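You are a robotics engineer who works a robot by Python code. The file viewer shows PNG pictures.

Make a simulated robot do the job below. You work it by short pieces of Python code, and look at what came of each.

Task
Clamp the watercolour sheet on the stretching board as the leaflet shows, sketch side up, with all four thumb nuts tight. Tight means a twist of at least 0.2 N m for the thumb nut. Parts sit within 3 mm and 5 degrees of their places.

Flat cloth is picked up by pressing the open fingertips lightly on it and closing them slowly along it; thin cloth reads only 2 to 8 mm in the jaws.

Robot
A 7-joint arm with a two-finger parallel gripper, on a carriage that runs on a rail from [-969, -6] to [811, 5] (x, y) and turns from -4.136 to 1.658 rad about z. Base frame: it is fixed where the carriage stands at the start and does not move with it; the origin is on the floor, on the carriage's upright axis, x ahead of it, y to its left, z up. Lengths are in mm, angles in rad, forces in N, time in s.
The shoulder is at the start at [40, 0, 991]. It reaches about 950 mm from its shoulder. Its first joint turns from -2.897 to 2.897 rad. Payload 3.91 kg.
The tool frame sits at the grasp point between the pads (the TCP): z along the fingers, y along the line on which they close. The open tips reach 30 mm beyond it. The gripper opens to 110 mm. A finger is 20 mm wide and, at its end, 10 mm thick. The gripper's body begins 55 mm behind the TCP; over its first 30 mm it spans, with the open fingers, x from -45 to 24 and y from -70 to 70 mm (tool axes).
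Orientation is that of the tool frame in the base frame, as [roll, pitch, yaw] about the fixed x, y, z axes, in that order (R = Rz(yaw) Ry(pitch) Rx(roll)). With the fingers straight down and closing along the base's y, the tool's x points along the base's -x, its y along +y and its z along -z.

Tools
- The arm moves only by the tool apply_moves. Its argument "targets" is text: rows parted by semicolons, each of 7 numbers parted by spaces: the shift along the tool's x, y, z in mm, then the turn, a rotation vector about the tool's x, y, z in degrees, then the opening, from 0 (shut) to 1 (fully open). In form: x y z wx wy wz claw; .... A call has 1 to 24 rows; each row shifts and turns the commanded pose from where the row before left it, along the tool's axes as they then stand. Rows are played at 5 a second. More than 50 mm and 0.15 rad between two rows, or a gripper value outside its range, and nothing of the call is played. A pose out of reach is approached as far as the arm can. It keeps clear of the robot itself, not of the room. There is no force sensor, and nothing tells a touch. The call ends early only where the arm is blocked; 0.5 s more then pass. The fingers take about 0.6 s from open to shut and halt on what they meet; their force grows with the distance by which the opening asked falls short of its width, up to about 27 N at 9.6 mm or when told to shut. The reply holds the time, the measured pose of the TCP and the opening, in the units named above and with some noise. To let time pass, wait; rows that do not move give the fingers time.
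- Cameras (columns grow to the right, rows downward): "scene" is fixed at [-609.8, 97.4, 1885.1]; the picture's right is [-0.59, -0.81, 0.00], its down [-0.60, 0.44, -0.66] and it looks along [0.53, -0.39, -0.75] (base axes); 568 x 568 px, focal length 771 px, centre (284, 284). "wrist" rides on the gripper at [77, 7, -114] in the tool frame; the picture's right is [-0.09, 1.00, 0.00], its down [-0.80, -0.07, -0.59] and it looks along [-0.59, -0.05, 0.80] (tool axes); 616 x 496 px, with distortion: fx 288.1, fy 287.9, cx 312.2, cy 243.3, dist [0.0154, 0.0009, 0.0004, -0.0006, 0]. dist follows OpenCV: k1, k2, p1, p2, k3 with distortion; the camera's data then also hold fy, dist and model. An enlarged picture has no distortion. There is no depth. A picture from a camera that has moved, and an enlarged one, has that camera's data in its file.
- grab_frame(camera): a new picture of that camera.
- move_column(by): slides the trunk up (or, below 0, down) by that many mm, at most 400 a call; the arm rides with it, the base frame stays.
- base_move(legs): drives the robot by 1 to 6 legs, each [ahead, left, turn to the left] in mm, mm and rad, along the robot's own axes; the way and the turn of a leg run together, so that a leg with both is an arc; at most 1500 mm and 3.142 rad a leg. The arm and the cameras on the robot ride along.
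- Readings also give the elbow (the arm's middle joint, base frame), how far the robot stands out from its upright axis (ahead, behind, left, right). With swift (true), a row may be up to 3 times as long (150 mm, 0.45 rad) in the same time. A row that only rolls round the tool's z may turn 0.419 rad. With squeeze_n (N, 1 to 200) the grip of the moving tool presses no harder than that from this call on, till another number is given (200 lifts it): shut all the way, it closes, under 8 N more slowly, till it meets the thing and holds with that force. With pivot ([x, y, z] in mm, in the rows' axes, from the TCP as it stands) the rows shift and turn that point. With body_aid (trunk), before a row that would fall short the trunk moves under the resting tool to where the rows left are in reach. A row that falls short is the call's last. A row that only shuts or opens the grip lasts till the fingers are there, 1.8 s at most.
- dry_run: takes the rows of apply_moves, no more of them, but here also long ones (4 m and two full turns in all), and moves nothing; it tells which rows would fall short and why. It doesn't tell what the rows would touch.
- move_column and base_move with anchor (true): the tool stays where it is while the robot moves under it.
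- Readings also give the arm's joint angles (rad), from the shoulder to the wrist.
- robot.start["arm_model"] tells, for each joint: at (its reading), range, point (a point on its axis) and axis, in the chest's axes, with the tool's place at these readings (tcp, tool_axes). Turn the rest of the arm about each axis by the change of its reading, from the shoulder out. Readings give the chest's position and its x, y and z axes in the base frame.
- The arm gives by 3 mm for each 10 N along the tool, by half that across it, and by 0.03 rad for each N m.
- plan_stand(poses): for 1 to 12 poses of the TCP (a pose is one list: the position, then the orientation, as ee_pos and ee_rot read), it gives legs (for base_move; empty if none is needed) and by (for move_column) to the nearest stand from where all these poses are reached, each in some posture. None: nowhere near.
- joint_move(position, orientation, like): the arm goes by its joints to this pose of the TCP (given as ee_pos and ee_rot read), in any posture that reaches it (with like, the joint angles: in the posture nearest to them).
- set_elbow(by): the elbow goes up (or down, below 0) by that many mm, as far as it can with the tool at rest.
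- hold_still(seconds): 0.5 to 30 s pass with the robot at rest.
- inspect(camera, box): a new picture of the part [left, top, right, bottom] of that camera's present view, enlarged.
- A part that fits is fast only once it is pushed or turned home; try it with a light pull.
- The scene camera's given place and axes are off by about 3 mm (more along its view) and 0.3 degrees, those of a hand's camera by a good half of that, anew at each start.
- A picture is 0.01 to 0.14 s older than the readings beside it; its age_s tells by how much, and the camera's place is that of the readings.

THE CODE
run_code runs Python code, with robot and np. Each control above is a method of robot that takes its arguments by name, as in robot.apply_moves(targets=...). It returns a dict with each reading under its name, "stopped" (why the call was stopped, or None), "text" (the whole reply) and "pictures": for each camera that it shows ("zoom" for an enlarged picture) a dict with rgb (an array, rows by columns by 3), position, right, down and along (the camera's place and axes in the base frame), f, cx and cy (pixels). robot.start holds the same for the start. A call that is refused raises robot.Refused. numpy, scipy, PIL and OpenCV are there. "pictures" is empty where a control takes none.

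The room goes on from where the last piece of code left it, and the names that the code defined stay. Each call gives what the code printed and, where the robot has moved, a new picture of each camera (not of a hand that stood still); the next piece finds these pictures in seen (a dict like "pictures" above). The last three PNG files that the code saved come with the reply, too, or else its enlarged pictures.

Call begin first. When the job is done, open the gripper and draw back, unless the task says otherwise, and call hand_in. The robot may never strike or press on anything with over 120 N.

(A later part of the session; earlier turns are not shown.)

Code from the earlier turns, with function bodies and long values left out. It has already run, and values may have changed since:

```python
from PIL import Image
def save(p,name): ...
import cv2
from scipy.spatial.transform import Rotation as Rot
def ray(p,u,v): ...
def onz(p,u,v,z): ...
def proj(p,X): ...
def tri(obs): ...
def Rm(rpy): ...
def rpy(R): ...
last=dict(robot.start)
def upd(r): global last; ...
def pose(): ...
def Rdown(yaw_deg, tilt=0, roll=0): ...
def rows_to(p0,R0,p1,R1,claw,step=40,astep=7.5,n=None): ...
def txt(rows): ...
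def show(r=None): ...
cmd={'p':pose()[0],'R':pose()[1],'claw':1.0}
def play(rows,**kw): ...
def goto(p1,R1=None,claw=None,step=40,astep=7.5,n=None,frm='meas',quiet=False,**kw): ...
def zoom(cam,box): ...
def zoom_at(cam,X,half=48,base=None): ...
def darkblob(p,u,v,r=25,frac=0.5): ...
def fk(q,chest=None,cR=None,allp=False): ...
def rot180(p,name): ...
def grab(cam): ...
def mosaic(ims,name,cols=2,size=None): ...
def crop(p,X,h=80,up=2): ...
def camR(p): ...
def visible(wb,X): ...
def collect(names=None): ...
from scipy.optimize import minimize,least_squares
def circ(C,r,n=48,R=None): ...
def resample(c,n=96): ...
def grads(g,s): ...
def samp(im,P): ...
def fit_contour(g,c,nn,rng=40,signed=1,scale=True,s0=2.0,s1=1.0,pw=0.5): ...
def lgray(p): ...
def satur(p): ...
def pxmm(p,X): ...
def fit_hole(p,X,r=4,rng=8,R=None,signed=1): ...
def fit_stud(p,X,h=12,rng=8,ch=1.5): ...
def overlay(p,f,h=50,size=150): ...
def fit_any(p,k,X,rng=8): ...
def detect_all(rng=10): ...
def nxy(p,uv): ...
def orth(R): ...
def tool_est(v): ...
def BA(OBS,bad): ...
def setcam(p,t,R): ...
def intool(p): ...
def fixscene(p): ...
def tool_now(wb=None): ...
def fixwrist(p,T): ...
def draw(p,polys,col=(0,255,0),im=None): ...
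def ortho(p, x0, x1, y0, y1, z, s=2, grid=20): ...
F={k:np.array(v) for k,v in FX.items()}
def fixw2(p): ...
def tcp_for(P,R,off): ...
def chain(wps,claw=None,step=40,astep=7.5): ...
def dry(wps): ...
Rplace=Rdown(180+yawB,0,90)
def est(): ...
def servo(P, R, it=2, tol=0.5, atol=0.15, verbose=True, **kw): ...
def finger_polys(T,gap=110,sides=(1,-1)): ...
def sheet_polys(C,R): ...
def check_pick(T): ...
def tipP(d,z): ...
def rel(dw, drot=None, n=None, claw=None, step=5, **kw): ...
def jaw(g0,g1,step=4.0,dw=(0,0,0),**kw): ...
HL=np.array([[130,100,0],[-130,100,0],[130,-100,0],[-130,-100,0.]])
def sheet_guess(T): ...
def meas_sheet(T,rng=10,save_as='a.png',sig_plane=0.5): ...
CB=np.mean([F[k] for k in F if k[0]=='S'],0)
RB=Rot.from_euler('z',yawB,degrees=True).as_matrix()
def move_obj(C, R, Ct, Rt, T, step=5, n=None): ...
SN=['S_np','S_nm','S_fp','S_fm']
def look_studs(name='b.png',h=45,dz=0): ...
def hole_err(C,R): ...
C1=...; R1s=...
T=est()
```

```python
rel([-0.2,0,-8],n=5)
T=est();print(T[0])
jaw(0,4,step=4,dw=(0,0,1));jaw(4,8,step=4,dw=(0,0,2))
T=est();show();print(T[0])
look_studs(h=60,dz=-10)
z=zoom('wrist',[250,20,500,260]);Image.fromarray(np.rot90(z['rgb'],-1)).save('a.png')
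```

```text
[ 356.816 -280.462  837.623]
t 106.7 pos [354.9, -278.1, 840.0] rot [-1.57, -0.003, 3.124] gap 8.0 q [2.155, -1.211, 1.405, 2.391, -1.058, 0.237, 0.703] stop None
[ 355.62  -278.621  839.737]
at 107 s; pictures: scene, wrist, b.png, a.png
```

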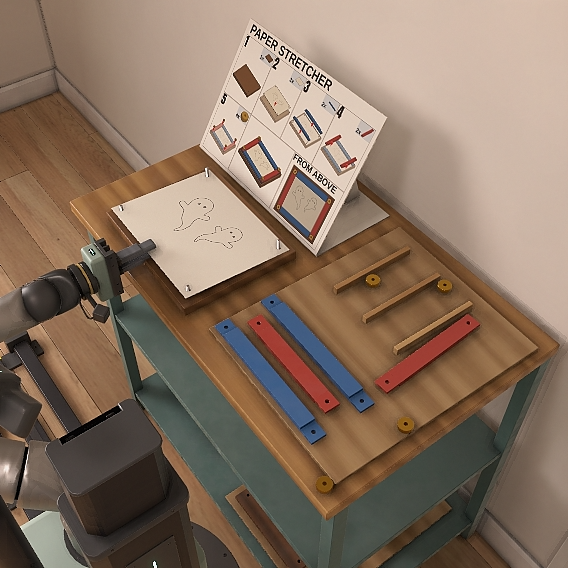

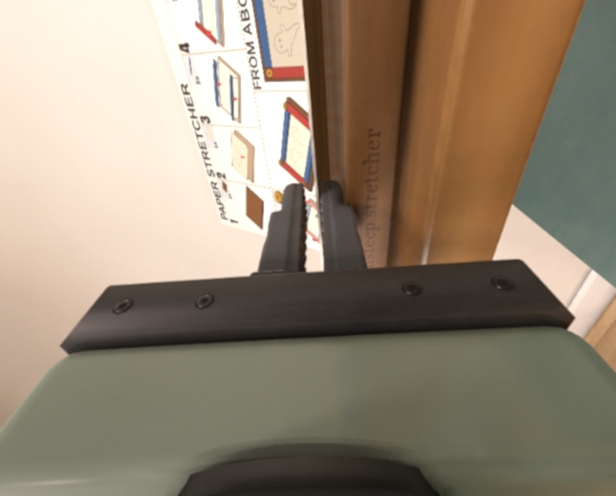

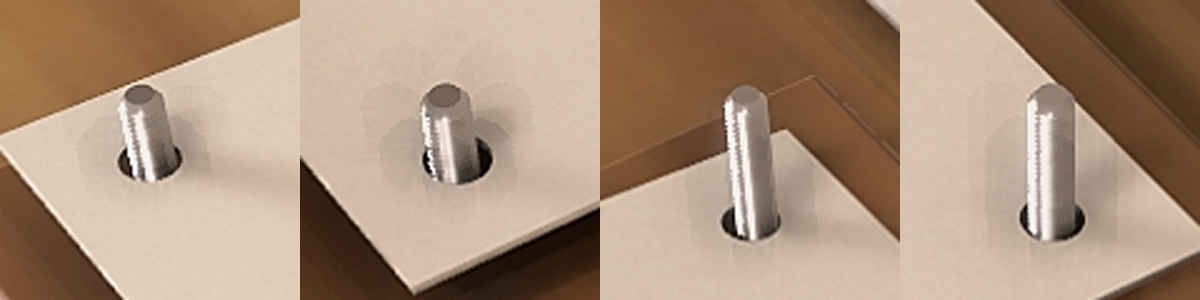

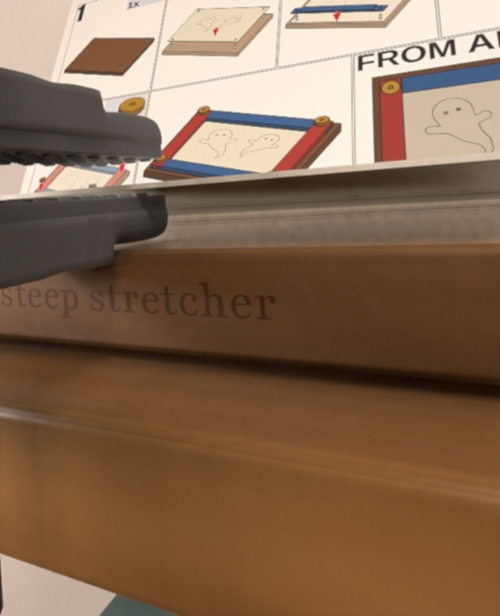

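```python
rel([0.4,30,0],n=15)
T=est();show();print(T[0])
look_studs(h=60,dz=-12)
```

```text
t 110.5 pos [356.8, -250.4, 841.8] rot [-1.57, -0.003, 3.124] gap 7.8 q [2.051, -1.15, 1.421, 2.402, -1.012, 0.354, 0.646] stop None
[ 357.288 -250.134  840.926]
at 111 s; pictures: scene, wrist, b.png
```

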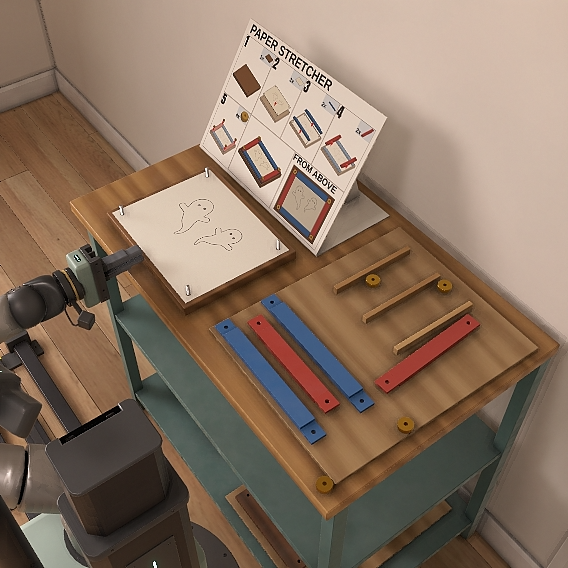

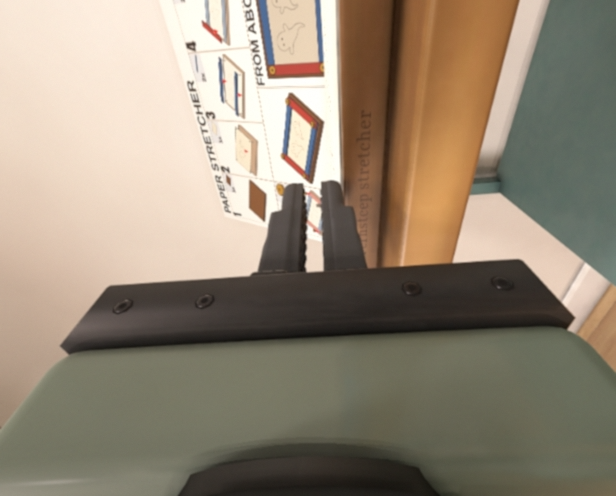

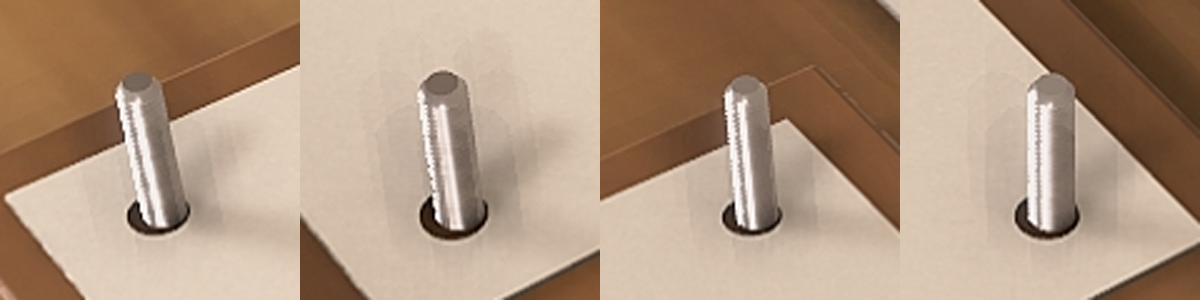

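```python
T=est();cmd.update(p=T[0],R=T[1])
via=[([357,-250,960],Rplace),([330,-330,1050],Rdown(180,0,45)),([250,-380,1050],Rdown(180,0,0))]
print(dry(via))
for P,Rr in via:
    goto(P,Rr,step=25,astep=5,frm='cmd')
    if last['stopped']: break
print(last['elbow'])
```

```text
every row is in reach
t 112.5 pos [ 354.8 -246.1  956.3] err [-2.2  3.9 -3.7] aerr [ 0.072  0.171 -0.069] gap 7.8 q [1.897, -0.897, 1.18, 2.251, -1.031, 0.529, 0.323]
t 114.8 pos [ 331.3 -327.7 1048.1] err [ 1.3  2.3 -1.9] aerr [-0.125  0.115 -0.32 ] gap 7.8 q [1.48, -0.19, 0.757, 1.609, -0.49, 1.169, -0.614]
t 117.2 pos [ 249.2 -378.7 1049.2] err [-0.8  1.3 -0.8] aerr [-0.09   0.23  -0.435] gap 7.8 q [1.504, 0.194, 0.574, 1.093, -0.115, 1.885, -0.969]
[67.2, -105.5, 1107.8]
at 117 s; pictures: scene, wrist
```

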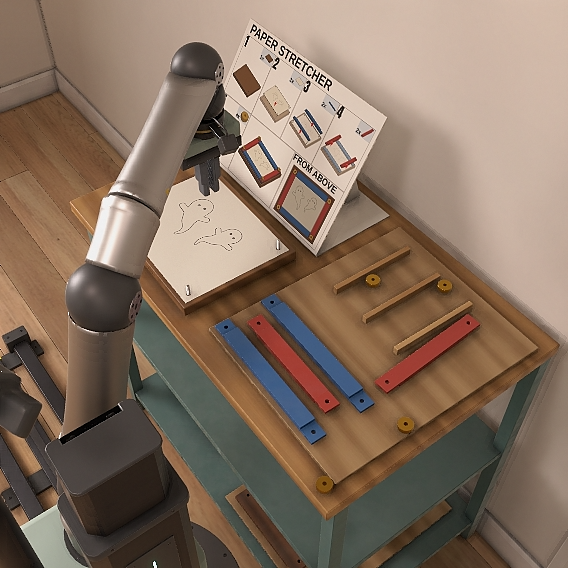

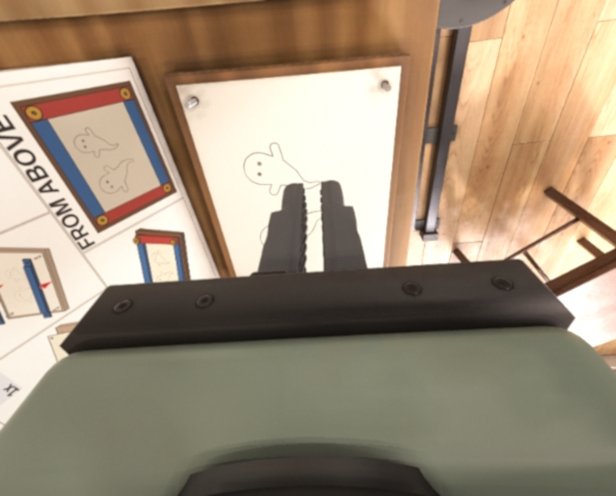

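```python
r=upd(robot.move_column(by=200,anchor=True));show();print(last['chest position'])
T=est();cmd.update(p=T[0],R=T[1])
s=fixscene(grab('scene'))
F['n3']=onz(s,373,279,822.5);F['n4']=onz(s,445,284,822.5);F['r2f']=onz(s,472,323,820.3);print(F['n3'],F['n4'],F['r2f'])
Fall=dict(F)
for k in ['H_np','H_nm','H_fp','H_fm']: F.pop(k)
sb=fixscene(grab('scene'));ims=[]
SV2={k:fixscene(zoom_at('scene',F[k],47,sb)) for k in ['n3','n4','r2f','n1','n2','r2','b1m','b1p','b2m','b2p','r1m','r1p']}
for k,z in SV2.items():
    f=fit_any(z,k,F[k]); X=onz(z,*f['uv'],F[k][2]); print(k,X,X-F[k],round(f['s'],1)); ims.append(crop(z,X,75,2))
    if k in('n3','n4','r2f'): F[k]=X
mosaic(ims[:6],'a.png',3)
zt=fixscene(zoom('scene',[200,270,420,460]))
Image.fromarray(ortho(zt,-160,160,-490,-280,820.3,3.5,10)).save('b.png')
```

```text
t 120.7 pos [248.6, -380.1, 1049.2] rot [-3.14, -0.007, 3.134] gap 7.8 q [1.616, 0.124, 0.607, 1.74, -0.079, 1.304, -0.983] stop None
[0.7, -0.5, 940.6]
[  57.696 -600.631  822.5  ] [ -30.649 -699.909  822.5  ] [-124.716 -675.182  820.3  ]
n3 [  56.948 -600.113  822.5  ] [-0.748  0.519  0.   ] 3.2
n4 [ -31.893 -698.316  822.5  ] [-1.243  1.593  0.   ] 3.2
r2f [-120.604 -670.31   820.3  ] [4.112 4.872 0.   ] 3.4
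n1 [-209.039 -440.052  822.55 ] [-0.003 -0.008 -0.   ] 3.4
n2 [-210.491 -274.144  814.683] [-0.036 -0.028 -0.   ] 2.7
r2 [-130.18  -470.679  820.345] [0.024 0.015 0.   ] 3.3
b1m [-129.717 -315.553  814.283] [0.013 0.001 0.   ] 4.0
b1p [ 130.425 -320.579  813.91 ] [ 0.075 -0.029  0.   ] 3.9
b2m [-130.956 -415.381  814.255] [ 0.599  0.171 -0.   ] 3.7
b2p [ 129.086 -420.367  813.998] [ 0.578 -0.035 -0.   ] 3.9
r1m [-100.575 -366.09   820.349] [-0.038  0.018  0.   ] 3.8
r1p [  99.348 -369.924  820.255] [-0.049 -0.039  0.   ] 3.4
at 121 s; pictures: scene, wrist, a.png, b.png
```

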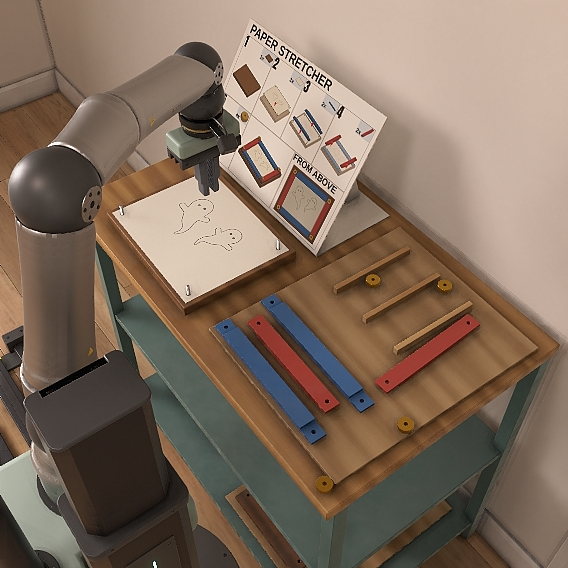

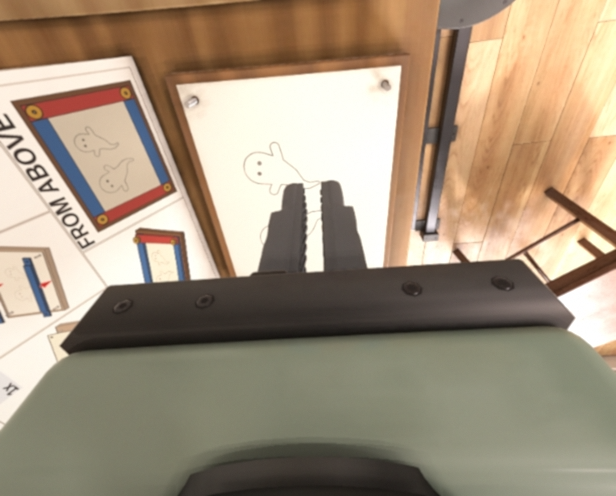

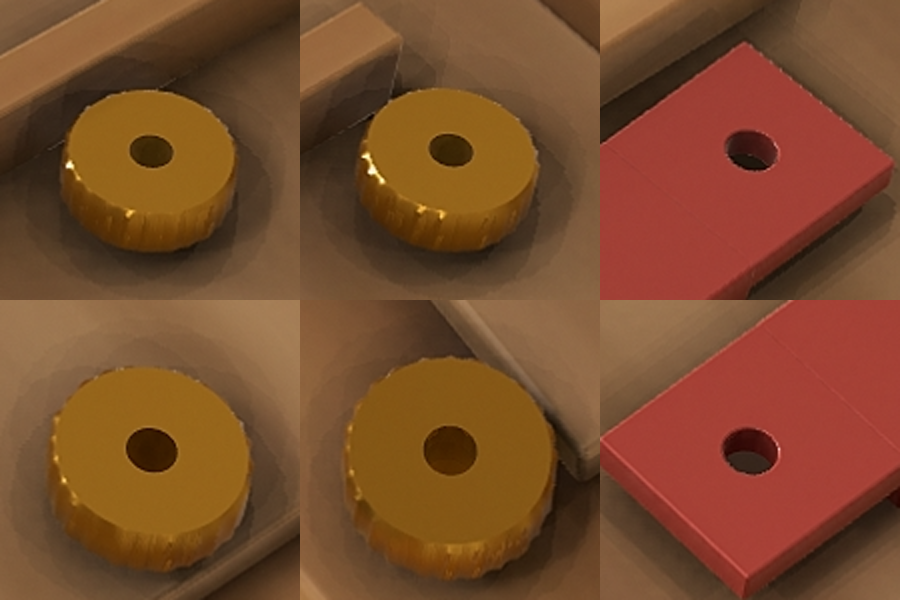

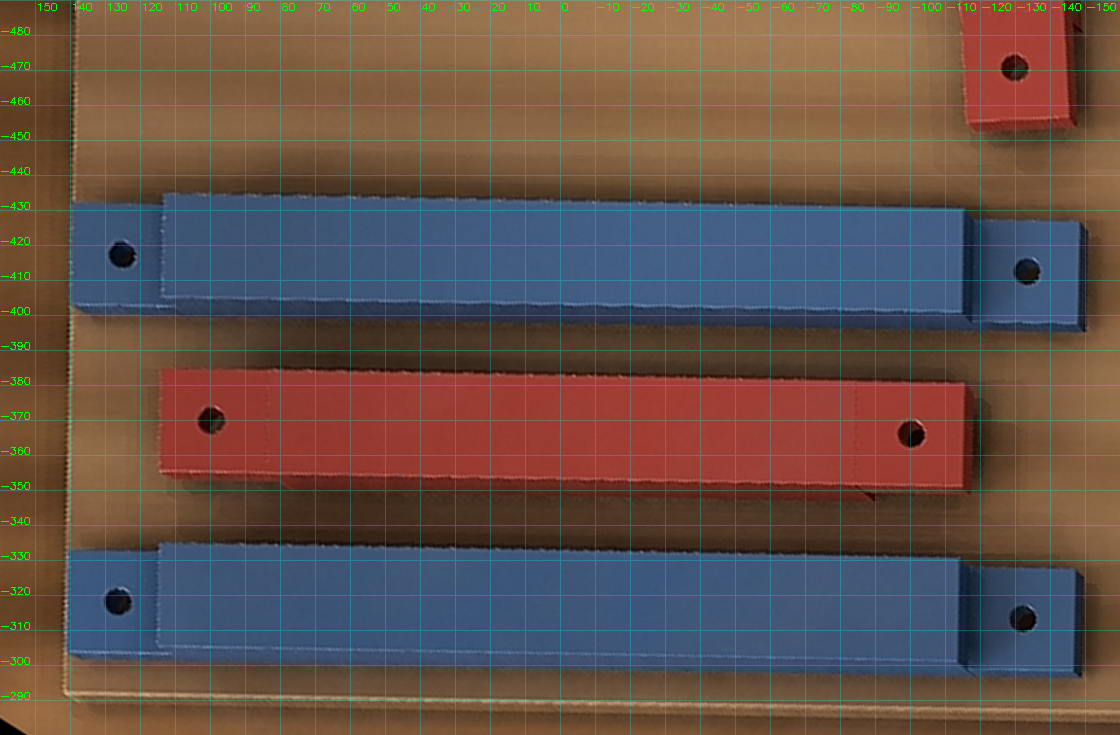

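```python
F['b2m']=np.array([-130.96,-415.4,814.2]);F['b2p']=np.array([129.1,-420.4,814.1])
def bar_frame(a,b):  # a: camera-side hole, b: other hole
    d=a-b; return np.degrees(np.arctan2(d[1],d[0])),d/np.linalg.norm(d)
yaw,ux=bar_frame(F['b2p'],F['b2m']);print(yaw)
Rg=Rdown(yaw);Pg=F['b2p']-68*ux;Pg[2]=840.5
via=[([150,-420,1000],Rdown(90)),(Pg+[0,0,60],Rg)]
print(dry(via+[(Pg,Rg),(Pg+[0,0,90],Rg),([415,-507,930],Rg),([415,-507,857],Rg)]))
for P,Rr in via: goto(P,Rr,claw=40/110,frm='cmd')
T=servo(Pg+[0,0,22],Rg,it=1,step=10)
def wrist_hole(Xt,r=3.8,rng=6,name='a.png',R=None):
    # Xt: expected place of the hole in tool axes; returns the picture and the fit
    z=intool(zoom_at('wrist',Xt,41,intool(grab('wrist'))))
    f=fit_hole(z,Xt,r,rng); 
    if name: 
        im=np.asarray(z['rgb']).copy()
        for q in f['c']: cv2.circle(im,(int(round(q[0])),int(round(q[1]))),1,(0,255,0),-1)
        Image.fromarray(im).save(name)
    return z,f,onz(z,*f['uv'],Xt[2])
Xt=T[1].T@(F['b2p']-T[0]);z,f,Xm=wrist_hole(Xt);print(Xt,Xm,f['r'],f['s'])
```

```text
-1.1014519966170393
every row is in reach
t 124.0 pos [ 148.5 -421.1 1000.6] err [-1.5 -1.1  0.6] aerr [-0.115 -0.148 -0.103] gap 39.8 q [1.606, 0.141, 0.316, 1.838, -0.045, 1.166, 0.298]
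t 127.0 pos [  61.2 -419.9  899.2] err [ 0.087 -0.807 -1.3  ] aerr [ 0.142 -0.346  0.185] gap 39.8 q [1.606, 0.222, 0.093, 2.04, -0.019, 0.885, 1.656]
t 129.2 at [  60.791 -418.862  863.112] err [-0.321  0.231  0.612] aerr [-0.241  0.125 -0.144] gap 39.8 q [1.635, 0.276, 0.129, 2.089, -0.052, 0.775, 1.689]
[68.428 -0.156 48.869] [68.746 -0.368 48.869] 3.495324852321847 3.6796720823927
at 129 s; pictures: scene, wrist, a.png
```

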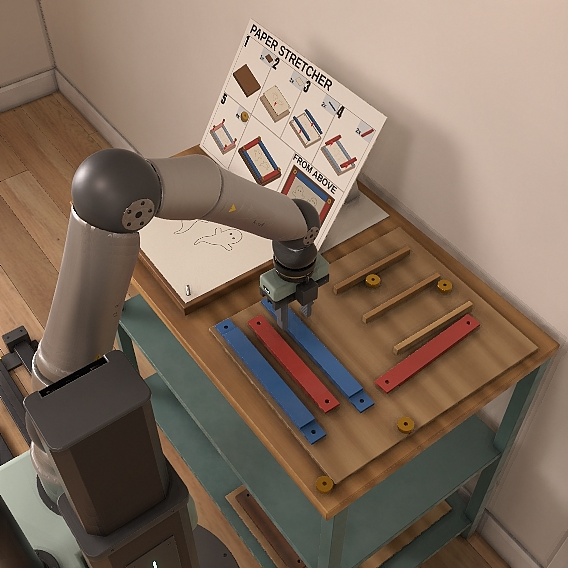

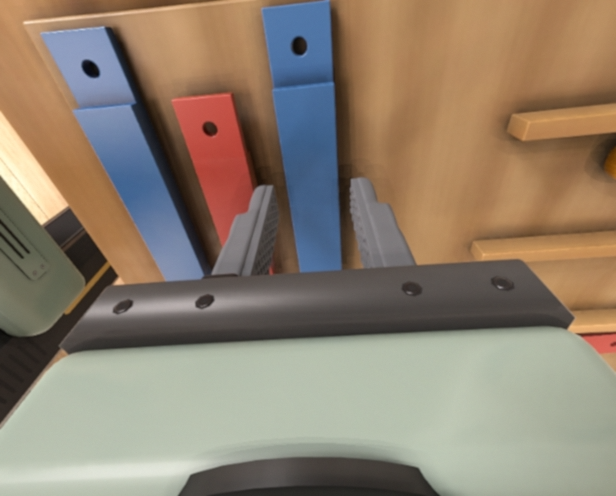

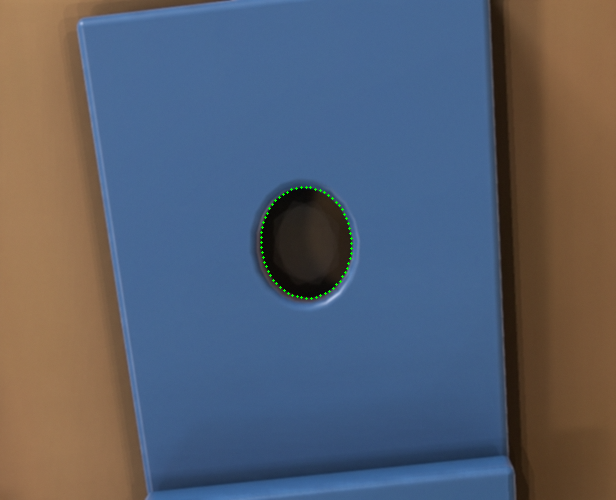

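```python
rel([0,0,-22.5],step=5)
T=est();print(T[0])
jaw(40,28,step=4);play([[0,0,0,0,0,0,0]]);cmd['claw']=0;show()
Xt=T[1].T@(F['b2p']-T[0]);z,f,Xm0=wrist_hole(Xt,name=None);print(Xt,Xm0)
rel([0,0,30],step=5)
T=est();show()
z,f,Xm=wrist_hole(Xt);print(Xm,f['r'],f['s'])
```

```text
[  59.839 -417.892  839.981]
t 132.5 pos [60.1, -418.2, 839.7] rot [3.137, 0.002, -0.021] gap 29.1 q [1.627, 0.314, 0.117, 2.112, -0.058, 0.714, 1.693] stop None
[69.352  0.865 25.743] [69.369 -0.162 25.743]
t 134.8 pos [59.0, -419.8, 871.3] rot [3.136, 0.003, -0.023] gap 0.0 q [1.623, 0.258, 0.112, 2.08, -0.042, 0.799, 1.677] stop None
[70.914 -1.247 25.743] 2.813946362267619 3.3674108676151606
at 135 s; pictures: scene, wrist, a.png
```

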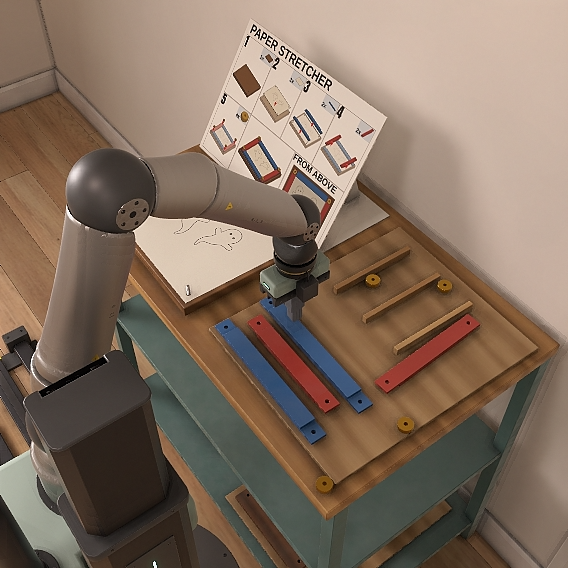

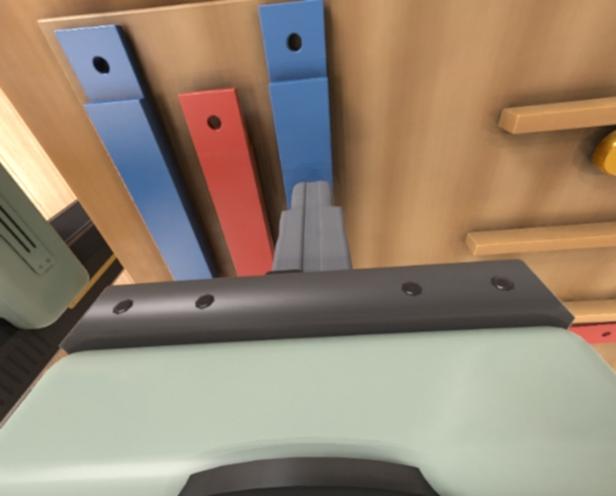

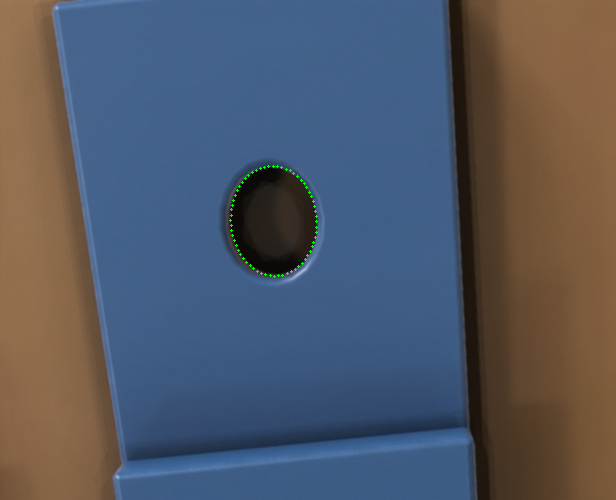

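```python
rel([0,0,10],claw=0,step=10);jaw(0,40,step=20)
def scene_holes(keys,rng=8,name=None):
    sb=fixscene(grab('scene'));out={};ims=[]
    for k in keys:
        z=fixscene(zoom_at('scene',F[k],47,sb)); f=fit_any(z,k,F[k],rng); X=onz(z,*f['uv'],F[k][2]); print(k,X,X-F[k],round(f['s'],1)); out[k]=X; ims.append(overlay(z,f,60,240))
    if name: mosaic(ims,name,4)
    return out
o=scene_holes(['b2m','b2p','r1m','r1p'],name='a.png')
T=est();print(T[0])
Xt=T[1].T@(F['b2p']-T[0]);z,f,Xm=wrist_hole(Xt,name=None);print(Xt,Xm)
z=zoom('wrist',[230,130,400,270]);save(z,'b.png')
```

```text
b2m [-130.307 -412.129  814.2  ] [0.653 3.271 0.   ] 3.7
b2p [ 129.571 -417.57   814.1  ] [0.471 2.83  0.   ] 3.3
r1m [-100.58  -366.082  820.349] [-0.043  0.026  0.   ] 3.8
r1p [  99.347 -369.92   820.255] [-0.05  -0.035  0.   ] 3.4
[  60.055 -417.241  880.515]
[69.225  1.264 66.291] [70.084 -1.191 66.291]
at 137 s; pictures: scene, wrist, a.png, b.png
```

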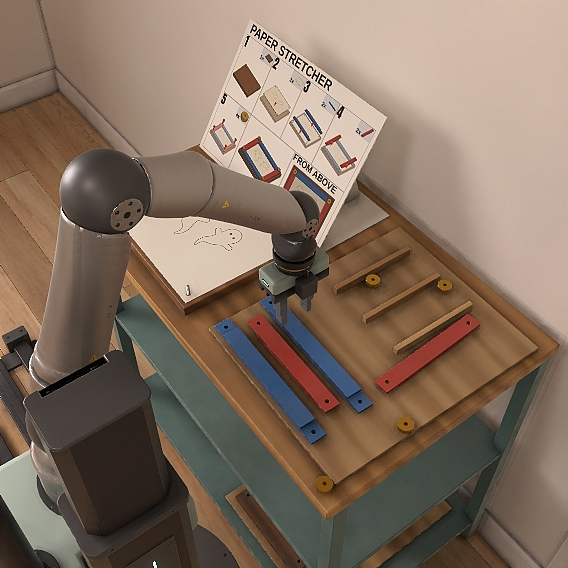

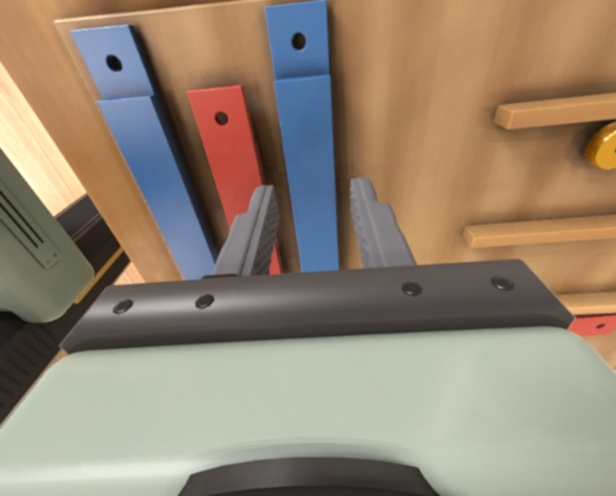

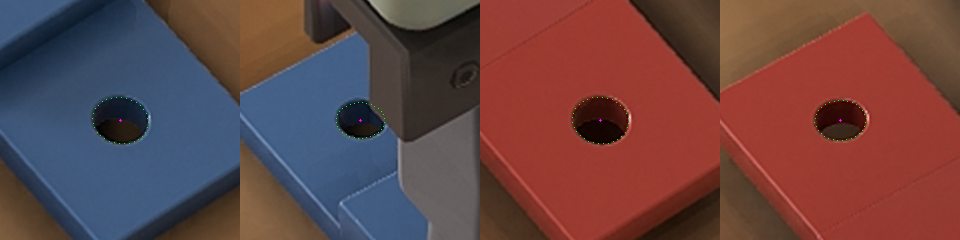

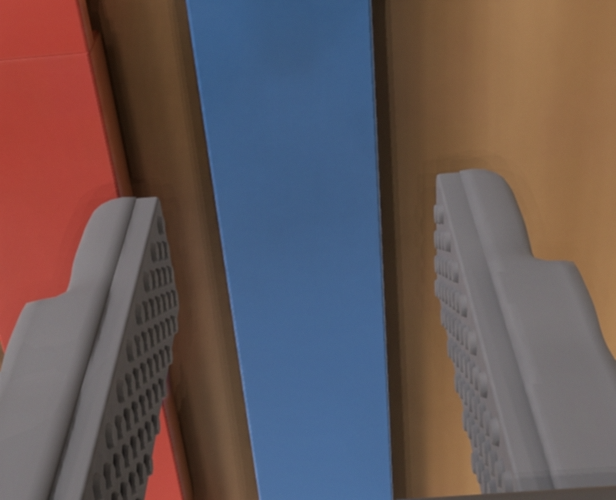

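```python
F['b2m']=o['b2m'];F['b2p']=o['b2p']
yaw,ux=bar_frame(F['b2p'],F['b2m']);print(yaw)
Rg=Rdown(yaw);Pg=(F['b2p']+F['b2m'])/2;Pg[2]=839.5
T=servo(Pg+[0,0,20],Rg,it=2,step=15)
T=servo(Pg,Rg,it=1,step=5)
jaw(40,28,step=4);play([[0,0,0,0,0,0,0]]*3);cmd['claw']=0;show()
sb=fixscene(grab('scene'));ims=[]
def side(T): 
    return zoom_at('scene',(T[0]+F['b2m'])/2*[1,1,0]+[0,0,822],50,sb)
ims.append(side(T))
for dz in (3,4,5):
    rel([0,0,dz],step=1.5);upd(robot.hold_still(seconds=0.5));show();ims.append(side(T))
mosaic(ims,'a.png',2)
```

```text
-1.1993087329854377
t 140.3 at [   0.232 -414.863  859.515] err [ 0.6   -0.013  0.015] aerr [0.016 0.455 0.012] gap 40.2 q [1.703, 0.276, 0.047, 2.096, -0.03, 0.77, 1.525]
t 142.5 at [  -0.231 -414.941  839.112] err [ 0.137 -0.091 -0.388] aerr [ 0.097 -0.255 -0.149] gap 40.2 q [1.756, 0.314, 0.098, 2.114, -0.038, 0.717, 1.532]
t 144.3 pos [0.1, -415.0, 839.2] rot [-3.141, -0.004, -0.024] gap 29.2 q [1.756, 0.314, 0.098, 2.115, -0.04, 0.717, 1.532] stop None
t 145.7 pos [-0.2, -415.3, 842.3] rot [-3.141, -0.004, -0.024] gap 29.2 q [1.756, 0.311, 0.098, 2.11, -0.038, 0.726, 1.529] stop None
t 147.2 pos [0.7, -415.6, 847.2] rot [-3.141, -0.004, -0.024] gap 29.2 q [1.754, 0.3, 0.096, 2.107, -0.035, 0.738, 1.529] stop None
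t 148.6 pos [-0.6, -415.7, 850.2] rot [-3.141, -0.004, -0.024] gap 29.2 q [1.754, 0.295, 0.096, 2.101, -0.035, 0.749, 1.525] stop None
at 149 s; pictures: scene, wrist, a.png
```

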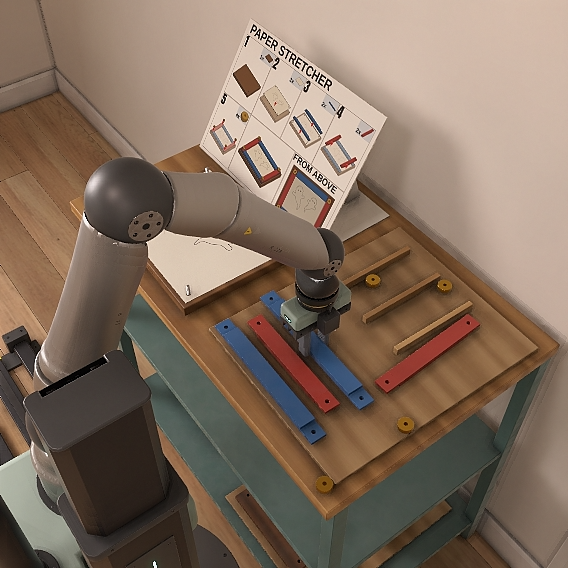

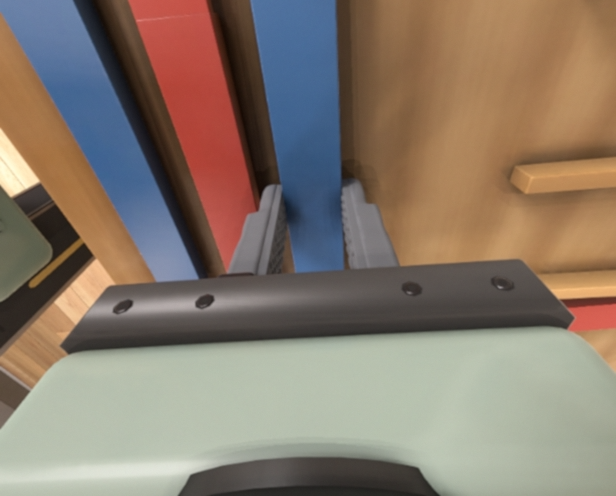

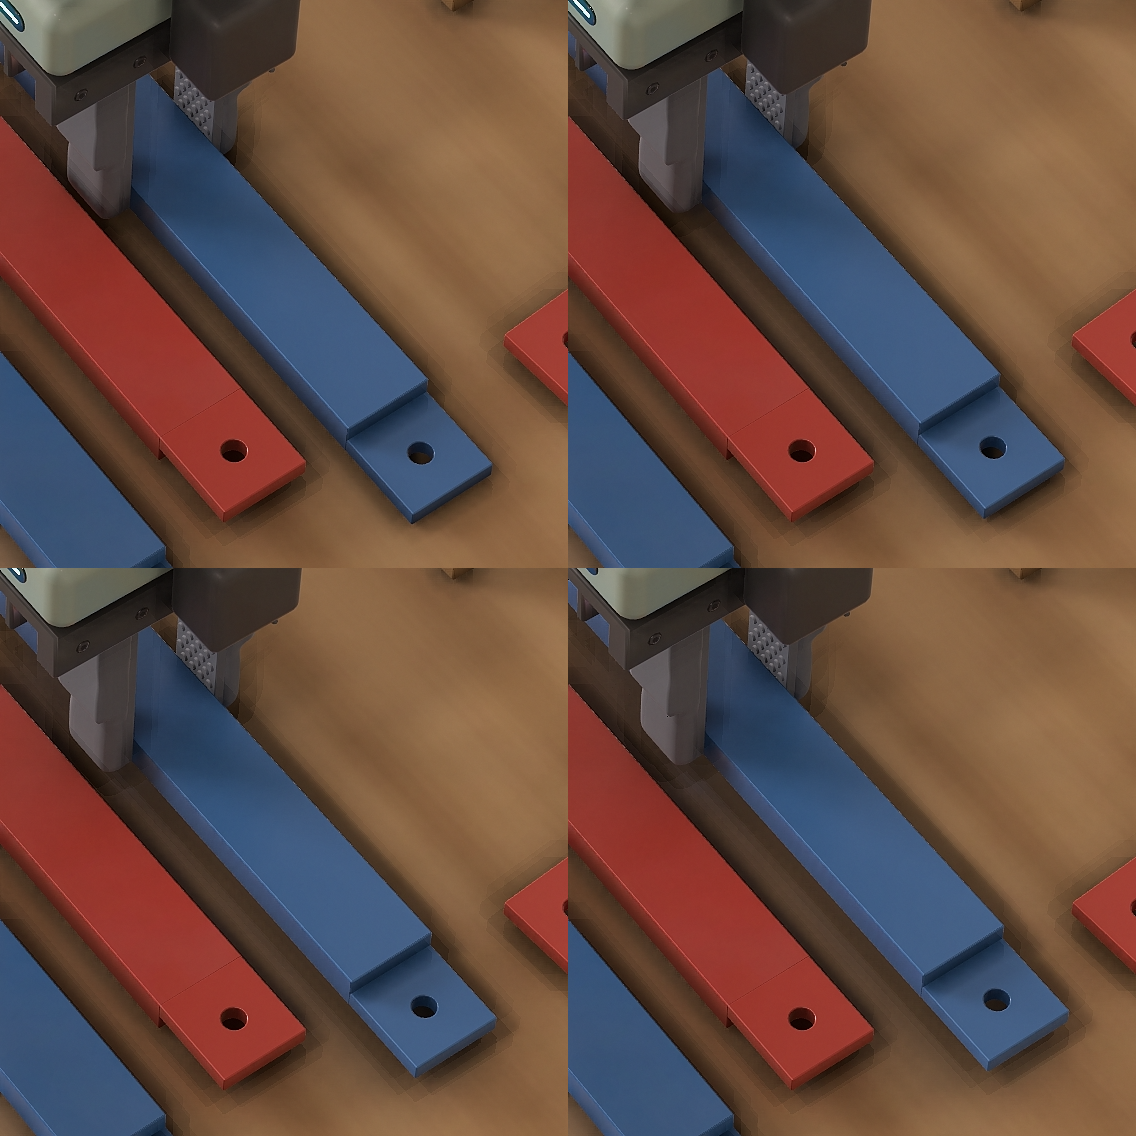

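```python
def meas_bar(T,B,use=(0,1),rng=6,name='a.png',verbose=True):
    # B: dict(c=centre of hole line in tool, pitch=rad about tool y, L=half spacing); holes at tool x = +L (0) and -L (1)
    sb=fixscene(grab('scene'));ob=[];ims=[]
    def holes(x):
        p=T[0]+x[:3];R=Rot.from_rotvec(x[3:6]*1e-3).as_matrix()@T[1]
        Rb=Rot.from_euler('y',B['pitch']+x[9]*1e-3).as_matrix()
        return np.array([p+R@(B['c']+x[6:9]+Rb@[s*B['L'],0,0]) for s in (1,-1)]),p,R
    H0=holes(np.zeros(10))[0]
    for i in use:
        z=fixscene(zoom_at('scene',H0[i],47,sb));f=fit_hole(z,H0[i],3.75,rng);ims.append(overlay(z,f,60,300))
        if f['s']>2.3: ob.append((i,z,f))
    if name and ims: mosaic(ims,name,4)
    sg=np.r_[[0.6]*3,[1.5]*3,B['sig']]
    def res(x):
        H=holes(x)[0]
        return np.r_[np.ravel([(proj(z,H[i])-f['uv'])/pxmm(z,H[i])/0.12 for i,z,f in ob]),x/sg]
    r=least_squares(res,np.zeros(10));H,p,R=holes(r.x);sd=np.sqrt(np.diag(np.linalg.inv(r.jac.T@r.jac)))
    if verbose: print('  used',[(i,round(f['s'],1)) for i,z,f in ob],'dtool',r.x[:6].round(1),'bar in tool',(B['c']+r.x[6:9]).round(2),'pitch mrad',round(B['pitch']*1e3+r.x[9],1),'cost',round(r.cost,1))
    B2=dict(B,c=B['c']+r.x[6:9],pitch=B['pitch']+r.x[9]*1e-3,sig=np.maximum(sd[6:],[0.25,0.1,0.2,1.5]))
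    return H,(p,R),B2
B=dict(c=np.array([0,0,839.3-814.1]),pitch=0.,L=130,sig=np.array([0.7,0.15,0.7,10]))
T=est();H,T2,B1=meas_bar(T,B);print(H)
rel([0,0,40],step=4);T=est();H,T2,B1=meas_bar(T,B);print(H)
upd(robot.hold_still(seconds=4));T=est();H,T2,B1=meas_bar(T,B);print(H);show()
```

```text
used [(0, np.float64(3.4)), (1, np.float64(3.5))] dtool [-0.4  0.  -0.2  0.   0.1  0.2] bar in tool [-0.54 -0.   25.5 ] pitch mrad -3.6 cost 0.8
[[ 128.774 -418.601  825.291]
 [-131.164 -412.952  825.354]]
  used [(0, np.float64(2.6)), (1, np.float64(2.3))] dtool [-0.3 -0.2  0.  -0.   0.1  0.9] bar in tool [-0.45  0.02 25.17] pitch mrad -4.3 cost 0.8
[[ 128.235 -419.202  865.18 ]
 [-131.702 -413.45   865.144]]
  used [(0, np.float64(2.6)), (1, np.float64(2.3))] dtool [-0.3 -0.3  0.  -0.   0.1  0.9] bar in tool [-0.46  0.02 25.16] pitch mrad -4.3 cost 0.8
[[ 128.217 -419.155  865.194]
 [-131.72  -413.415  865.161]]
t 156.4 pos [-2.3, -416.1, 889.7] rot [-3.141, -0.004, -0.024] gap 29.2 q [1.749, 0.229, 0.086, 2.059, -0.019, 0.859, 1.511] stop None
at 156 s; pictures: scene, wrist, a.png
```

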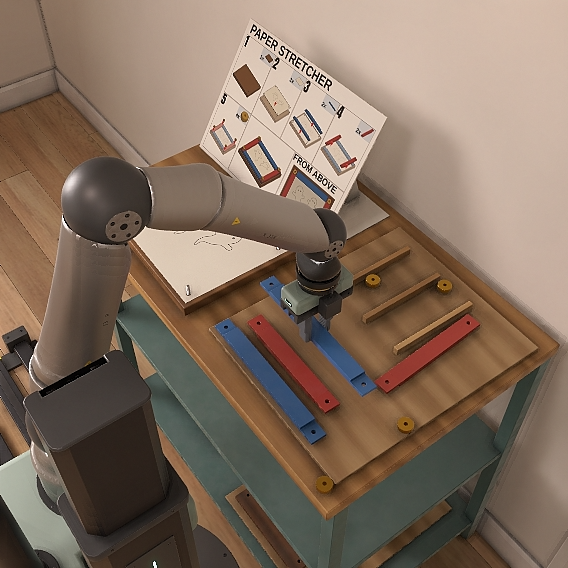

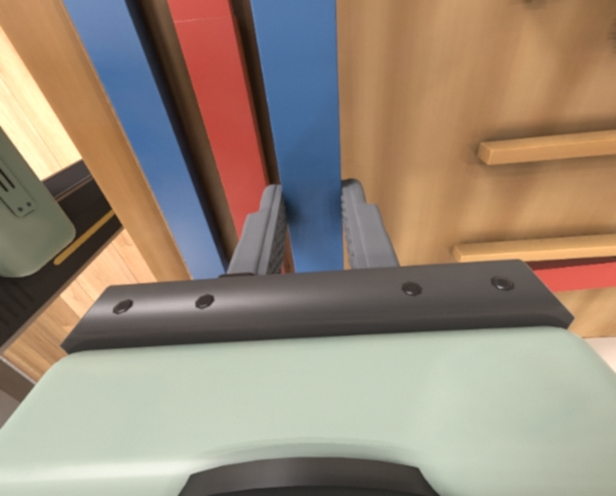

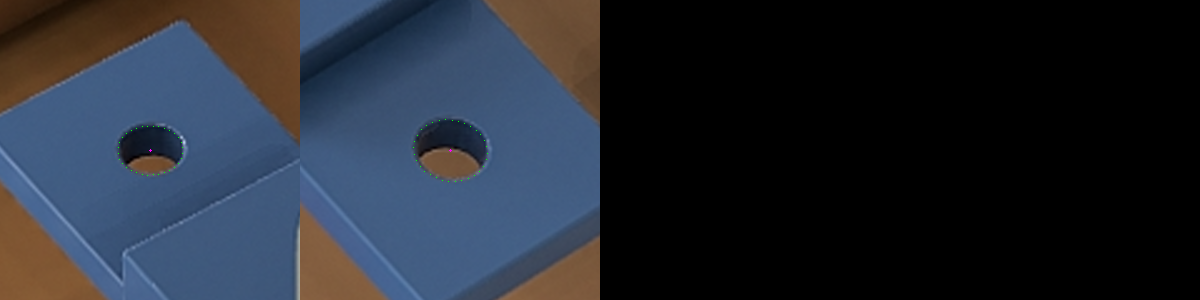

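```python
def cdist(p,X,r):
    a=np.log(np.asarray(p['rgb']).astype('float32')+15)
    ring=proj(p,np.vstack([circ(X,r*2.0),circ(X,r*2.4)]))
    ref=np.median(np.stack([samp(a[...,c],ring) for c in range(3)],1),0)
    d=np.linalg.norm(cv2.GaussianBlur(a,(0,0),0.7)-ref,axis=2)
    return -100*np.tanh(d/0.6)
def fit_hole(p,X,r=4,rng=8,R=None,signed=1):
    c,nn=resample(proj(p,circ(X,r,R=R)),64)
    o,dr,s,cc=fit_contour(cdist(p,X,r),c,nn,int(rng*pxmm(p,X)),signed)
    return dict(uv=proj(p,X)+o,r=r+dr/pxmm(p,X),s=s,c=cc)
H,T2,B1=meas_bar(T,B);print(H);B=B1
def bar_target(Sa,Sb,ztop,B):
    # tool pose that puts hole 0 over Sa and hole 1 over Sb, hole rims at height ztop
    yaw,ux=bar_frame(Sa,Sb);R=Rdown(yaw)@Rot.from_euler('y',-B['pitch']).as_matrix()
    M=(Sa+Sb)/2;M=np.array([M[0],M[1],ztop]);return M-R@B['c'],R
Pt,Rt=bar_target(F['S_fp'],F['S_fm'],848.5+6+20,B);print(Pt)
cmd.update(p=T2[0],R=T2[1])
goto([0,-416,925],Rt,step=6,frm='cmd');goto([Pt[0],Pt[1],925],Rt,step=15,frm='cmd');goto(Pt,Rt,step=6,frm='cmd')
print(last['elbow'])
```

```text
used [(0, np.float64(4.3)), (1, np.float64(4.1))] dtool [-0.3 -0.3  0.1 -0.   0.1  1.1] bar in tool [-0.41  0.02 25.07] pitch mrad -4.3 cost 0.9
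[[ 128.303 -419.157  865.333]
 [-131.635 -413.474  865.313]]
[ 353.82  -506.191  899.574]
t 157.9 pos [   0.7 -415.5  925.6] err [0.7 0.5 0.6] aerr [-0.035 -0.095  0.196] gap 29.2 q [1.738, 0.173, 0.079, 2.018, -0.01, 0.951, 1.499]
t 163.8 pos [ 353.9 -504.5  924.1] err [ 0.08   1.691 -0.9  ] aerr [-0.035 -0.095  0.196] gap 29.2 q [1.171, 0.614, 0.243, 1.361, -0.147, 1.182, 2.239]
t 165.1 pos [ 352.8 -505.9  898.4] err [-1.02   0.291 -1.174] aerr [-0.035 -0.095  0.196] gap 29.2 q [1.166, 0.639, 0.23, 1.395, -0.147, 1.124, 2.241]
[147.3, -232.6, 1222.9]
at 165 s; pictures: scene, wrist, a.png
```

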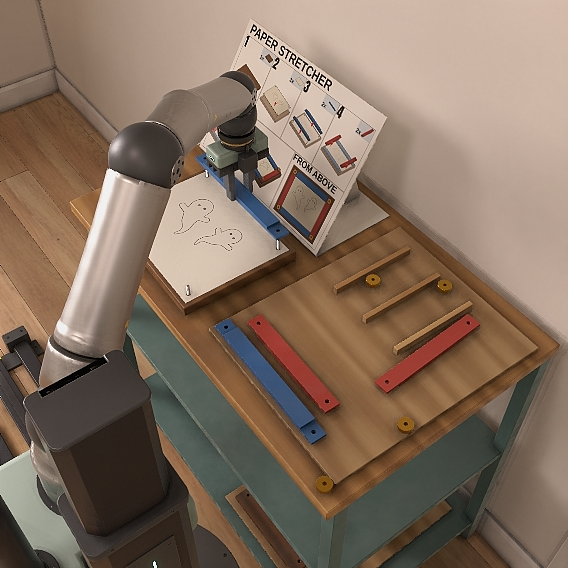

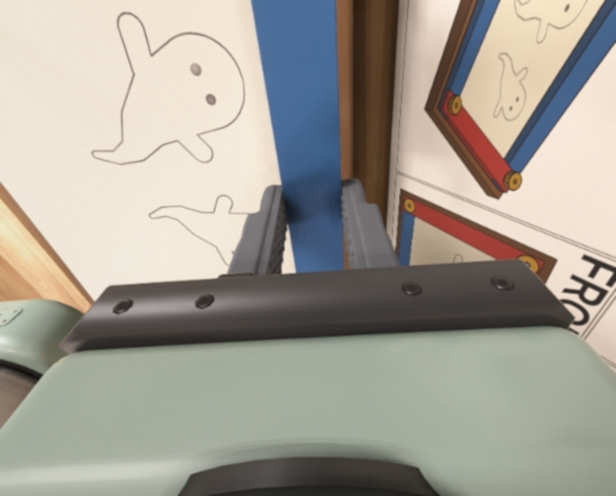

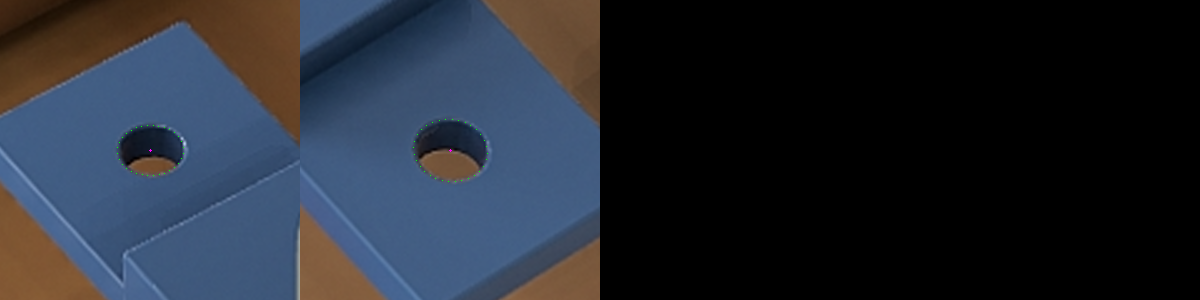

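```python
def bar_align(Sa,Sb,ztop,B,it=4,tol=0.6,use=(0,1),bias=(0,0,0)):
    Sa=Sa+np.array(bias);Sb=Sb+np.array(bias)
    for i in range(it+1):
        T=est();H,T2,B1=meas_bar(T,B,use)
        e=H-np.array([[Sa[0],Sa[1],ztop],[Sb[0],Sb[1],ztop]]);print(' err',e.round(2).tolist())
        if (np.abs(e[:,:2]).max()<tol and np.abs(e[:,2]).max()<1.5) or i==it: break
        Pt,Rt=bar_target(Sa,Sb,ztop,B1)
        rv=Rot.from_matrix(Rt@T2[1].T).as_rotvec()
        # small turns fall in the wrist's backlash: take half, skip tiny ones
        rv=np.where(np.abs(rv)<np.radians([0.5,0.3,0.12]),0,rv*0.6)
        R1=Rot.from_rotvec(rv).as_matrix()@T2[1]
        M=(Sa+Sb)/2;M[2]=ztop;p1=M-R1@B1['c']
        d=p1-T2[0]
        if np.linalg.norm(d)<3: d*=0.7
        play(rows_to(T2[0],T2[1],T2[0]+d,R1,cmd['claw'],4,1))
    cmd.update(p=T2[0],R=T2[1]);return H,T2,B1
H,T2,B1=bar_align(F['S_fp'],F['S_fm'],848.5+6+3,B)
```

```text
used [(0, np.float64(3.3)), (1, np.float64(4.3))] dtool [ 0.4  0.9  0.3  0.1 -0.4  3.5] bar in tool [-0.1  -0.04 24.82] pitch mrad -3.6 cost 5.4
 err [[0.61, 2.25, 16.38], [0.36, 0.51, 15.94]]
  used [(0, np.float64(3.2)), (1, np.float64(4.4))] dtool [-0.   0.3  0.1  0.  -0.3  2.3] bar in tool [-0.44  0.   25.01] pitch mrad -3.8 cost 1.7
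 err [[1.27, -0.35, 0.38], [1.06, 0.45, 0.07]]
  used [(0, np.float64(3.2)), (1, np.float64(4.3))] dtool [ 0.2  0.2  0.3  0.  -0.4  1.7] bar in tool [-0.26  0.01 24.78] pitch mrad -3.6 cost 1.3
 err [[0.48, -1.18, 0.33], [0.27, -0.27, 0.09]]
  used [(0, np.float64(3.4)), (1, np.float64(4.3))] dtool [ 0.2  0.3  0.4  0.  -0.5  3.2] bar in tool [-0.25  0.   24.67] pitch mrad -3.5 cost 3.7
 err [[0.42, 0.33, 0.2], [0.17, -1.34, -0.07]]
  used [(0, np.float64(3.2)), (1, np.float64(4.3))] dtool [-0.1  0.3  0.   0.  -0.5  1.9] bar in tool [-0.47  0.   25.06] pitch mrad -3.4 cost 1.4
 err [[-0.27, -0.67, -0.3], [-0.48, 0.11, -0.56]]
at 170 s; pictures: scene, wrist, a.png
```

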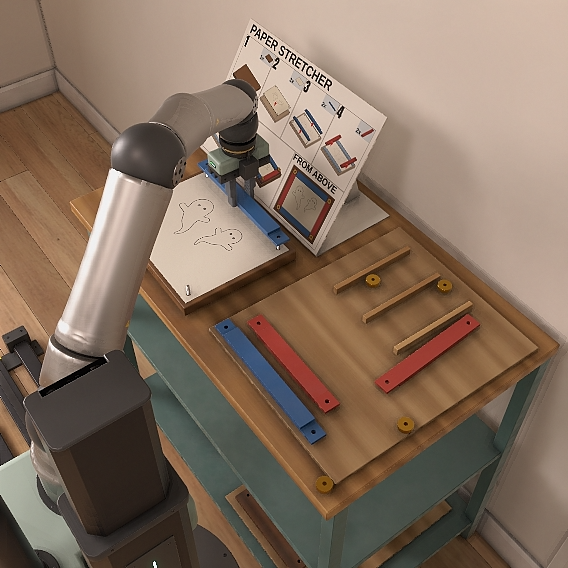

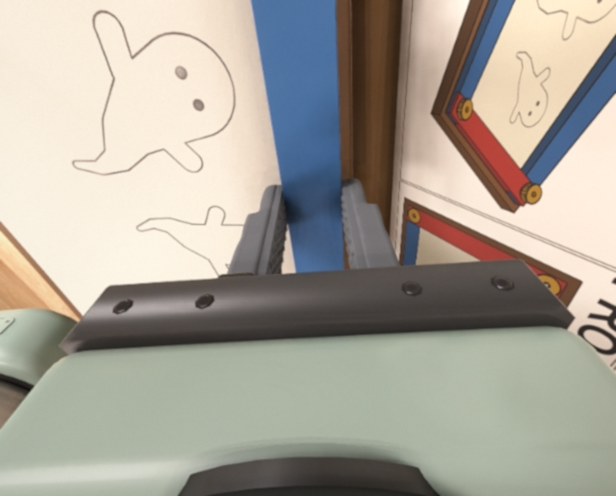

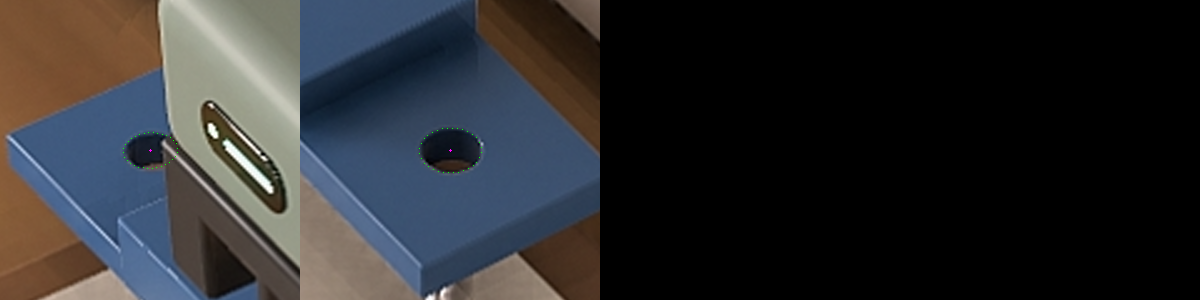

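```python
rel([0.2,0.3,-5],n=5);T=est();H,T2,B1=meas_bar(T,B,name=None);print(H)
rel([0,0,-6],n=5);T=est();print(T[0]);show()
look_studs(h=60,dz=0)
```

```text
used [(0, np.float64(3.2)), (1, np.float64(4.4))] dtool [ 0.   0.5  0.   0.1 -0.1  2.6] bar in tool [-0.38 -0.01 25.04] pitch mrad -4.1 cost 2.2
[[ 482.861 -507.773  853.71 ]
 [ 222.908 -502.864  853.424]]
[ 353.24  -505.348  871.253]
t 173.7 pos [353.4, -504.9, 870.7] rot [3.137, -0.005, -0.02] gap 29.2 q [1.157, 0.661, 0.215, 1.431, -0.147, 1.058, 2.246] stop None
at 174 s; pictures: scene, wrist, b.png
```

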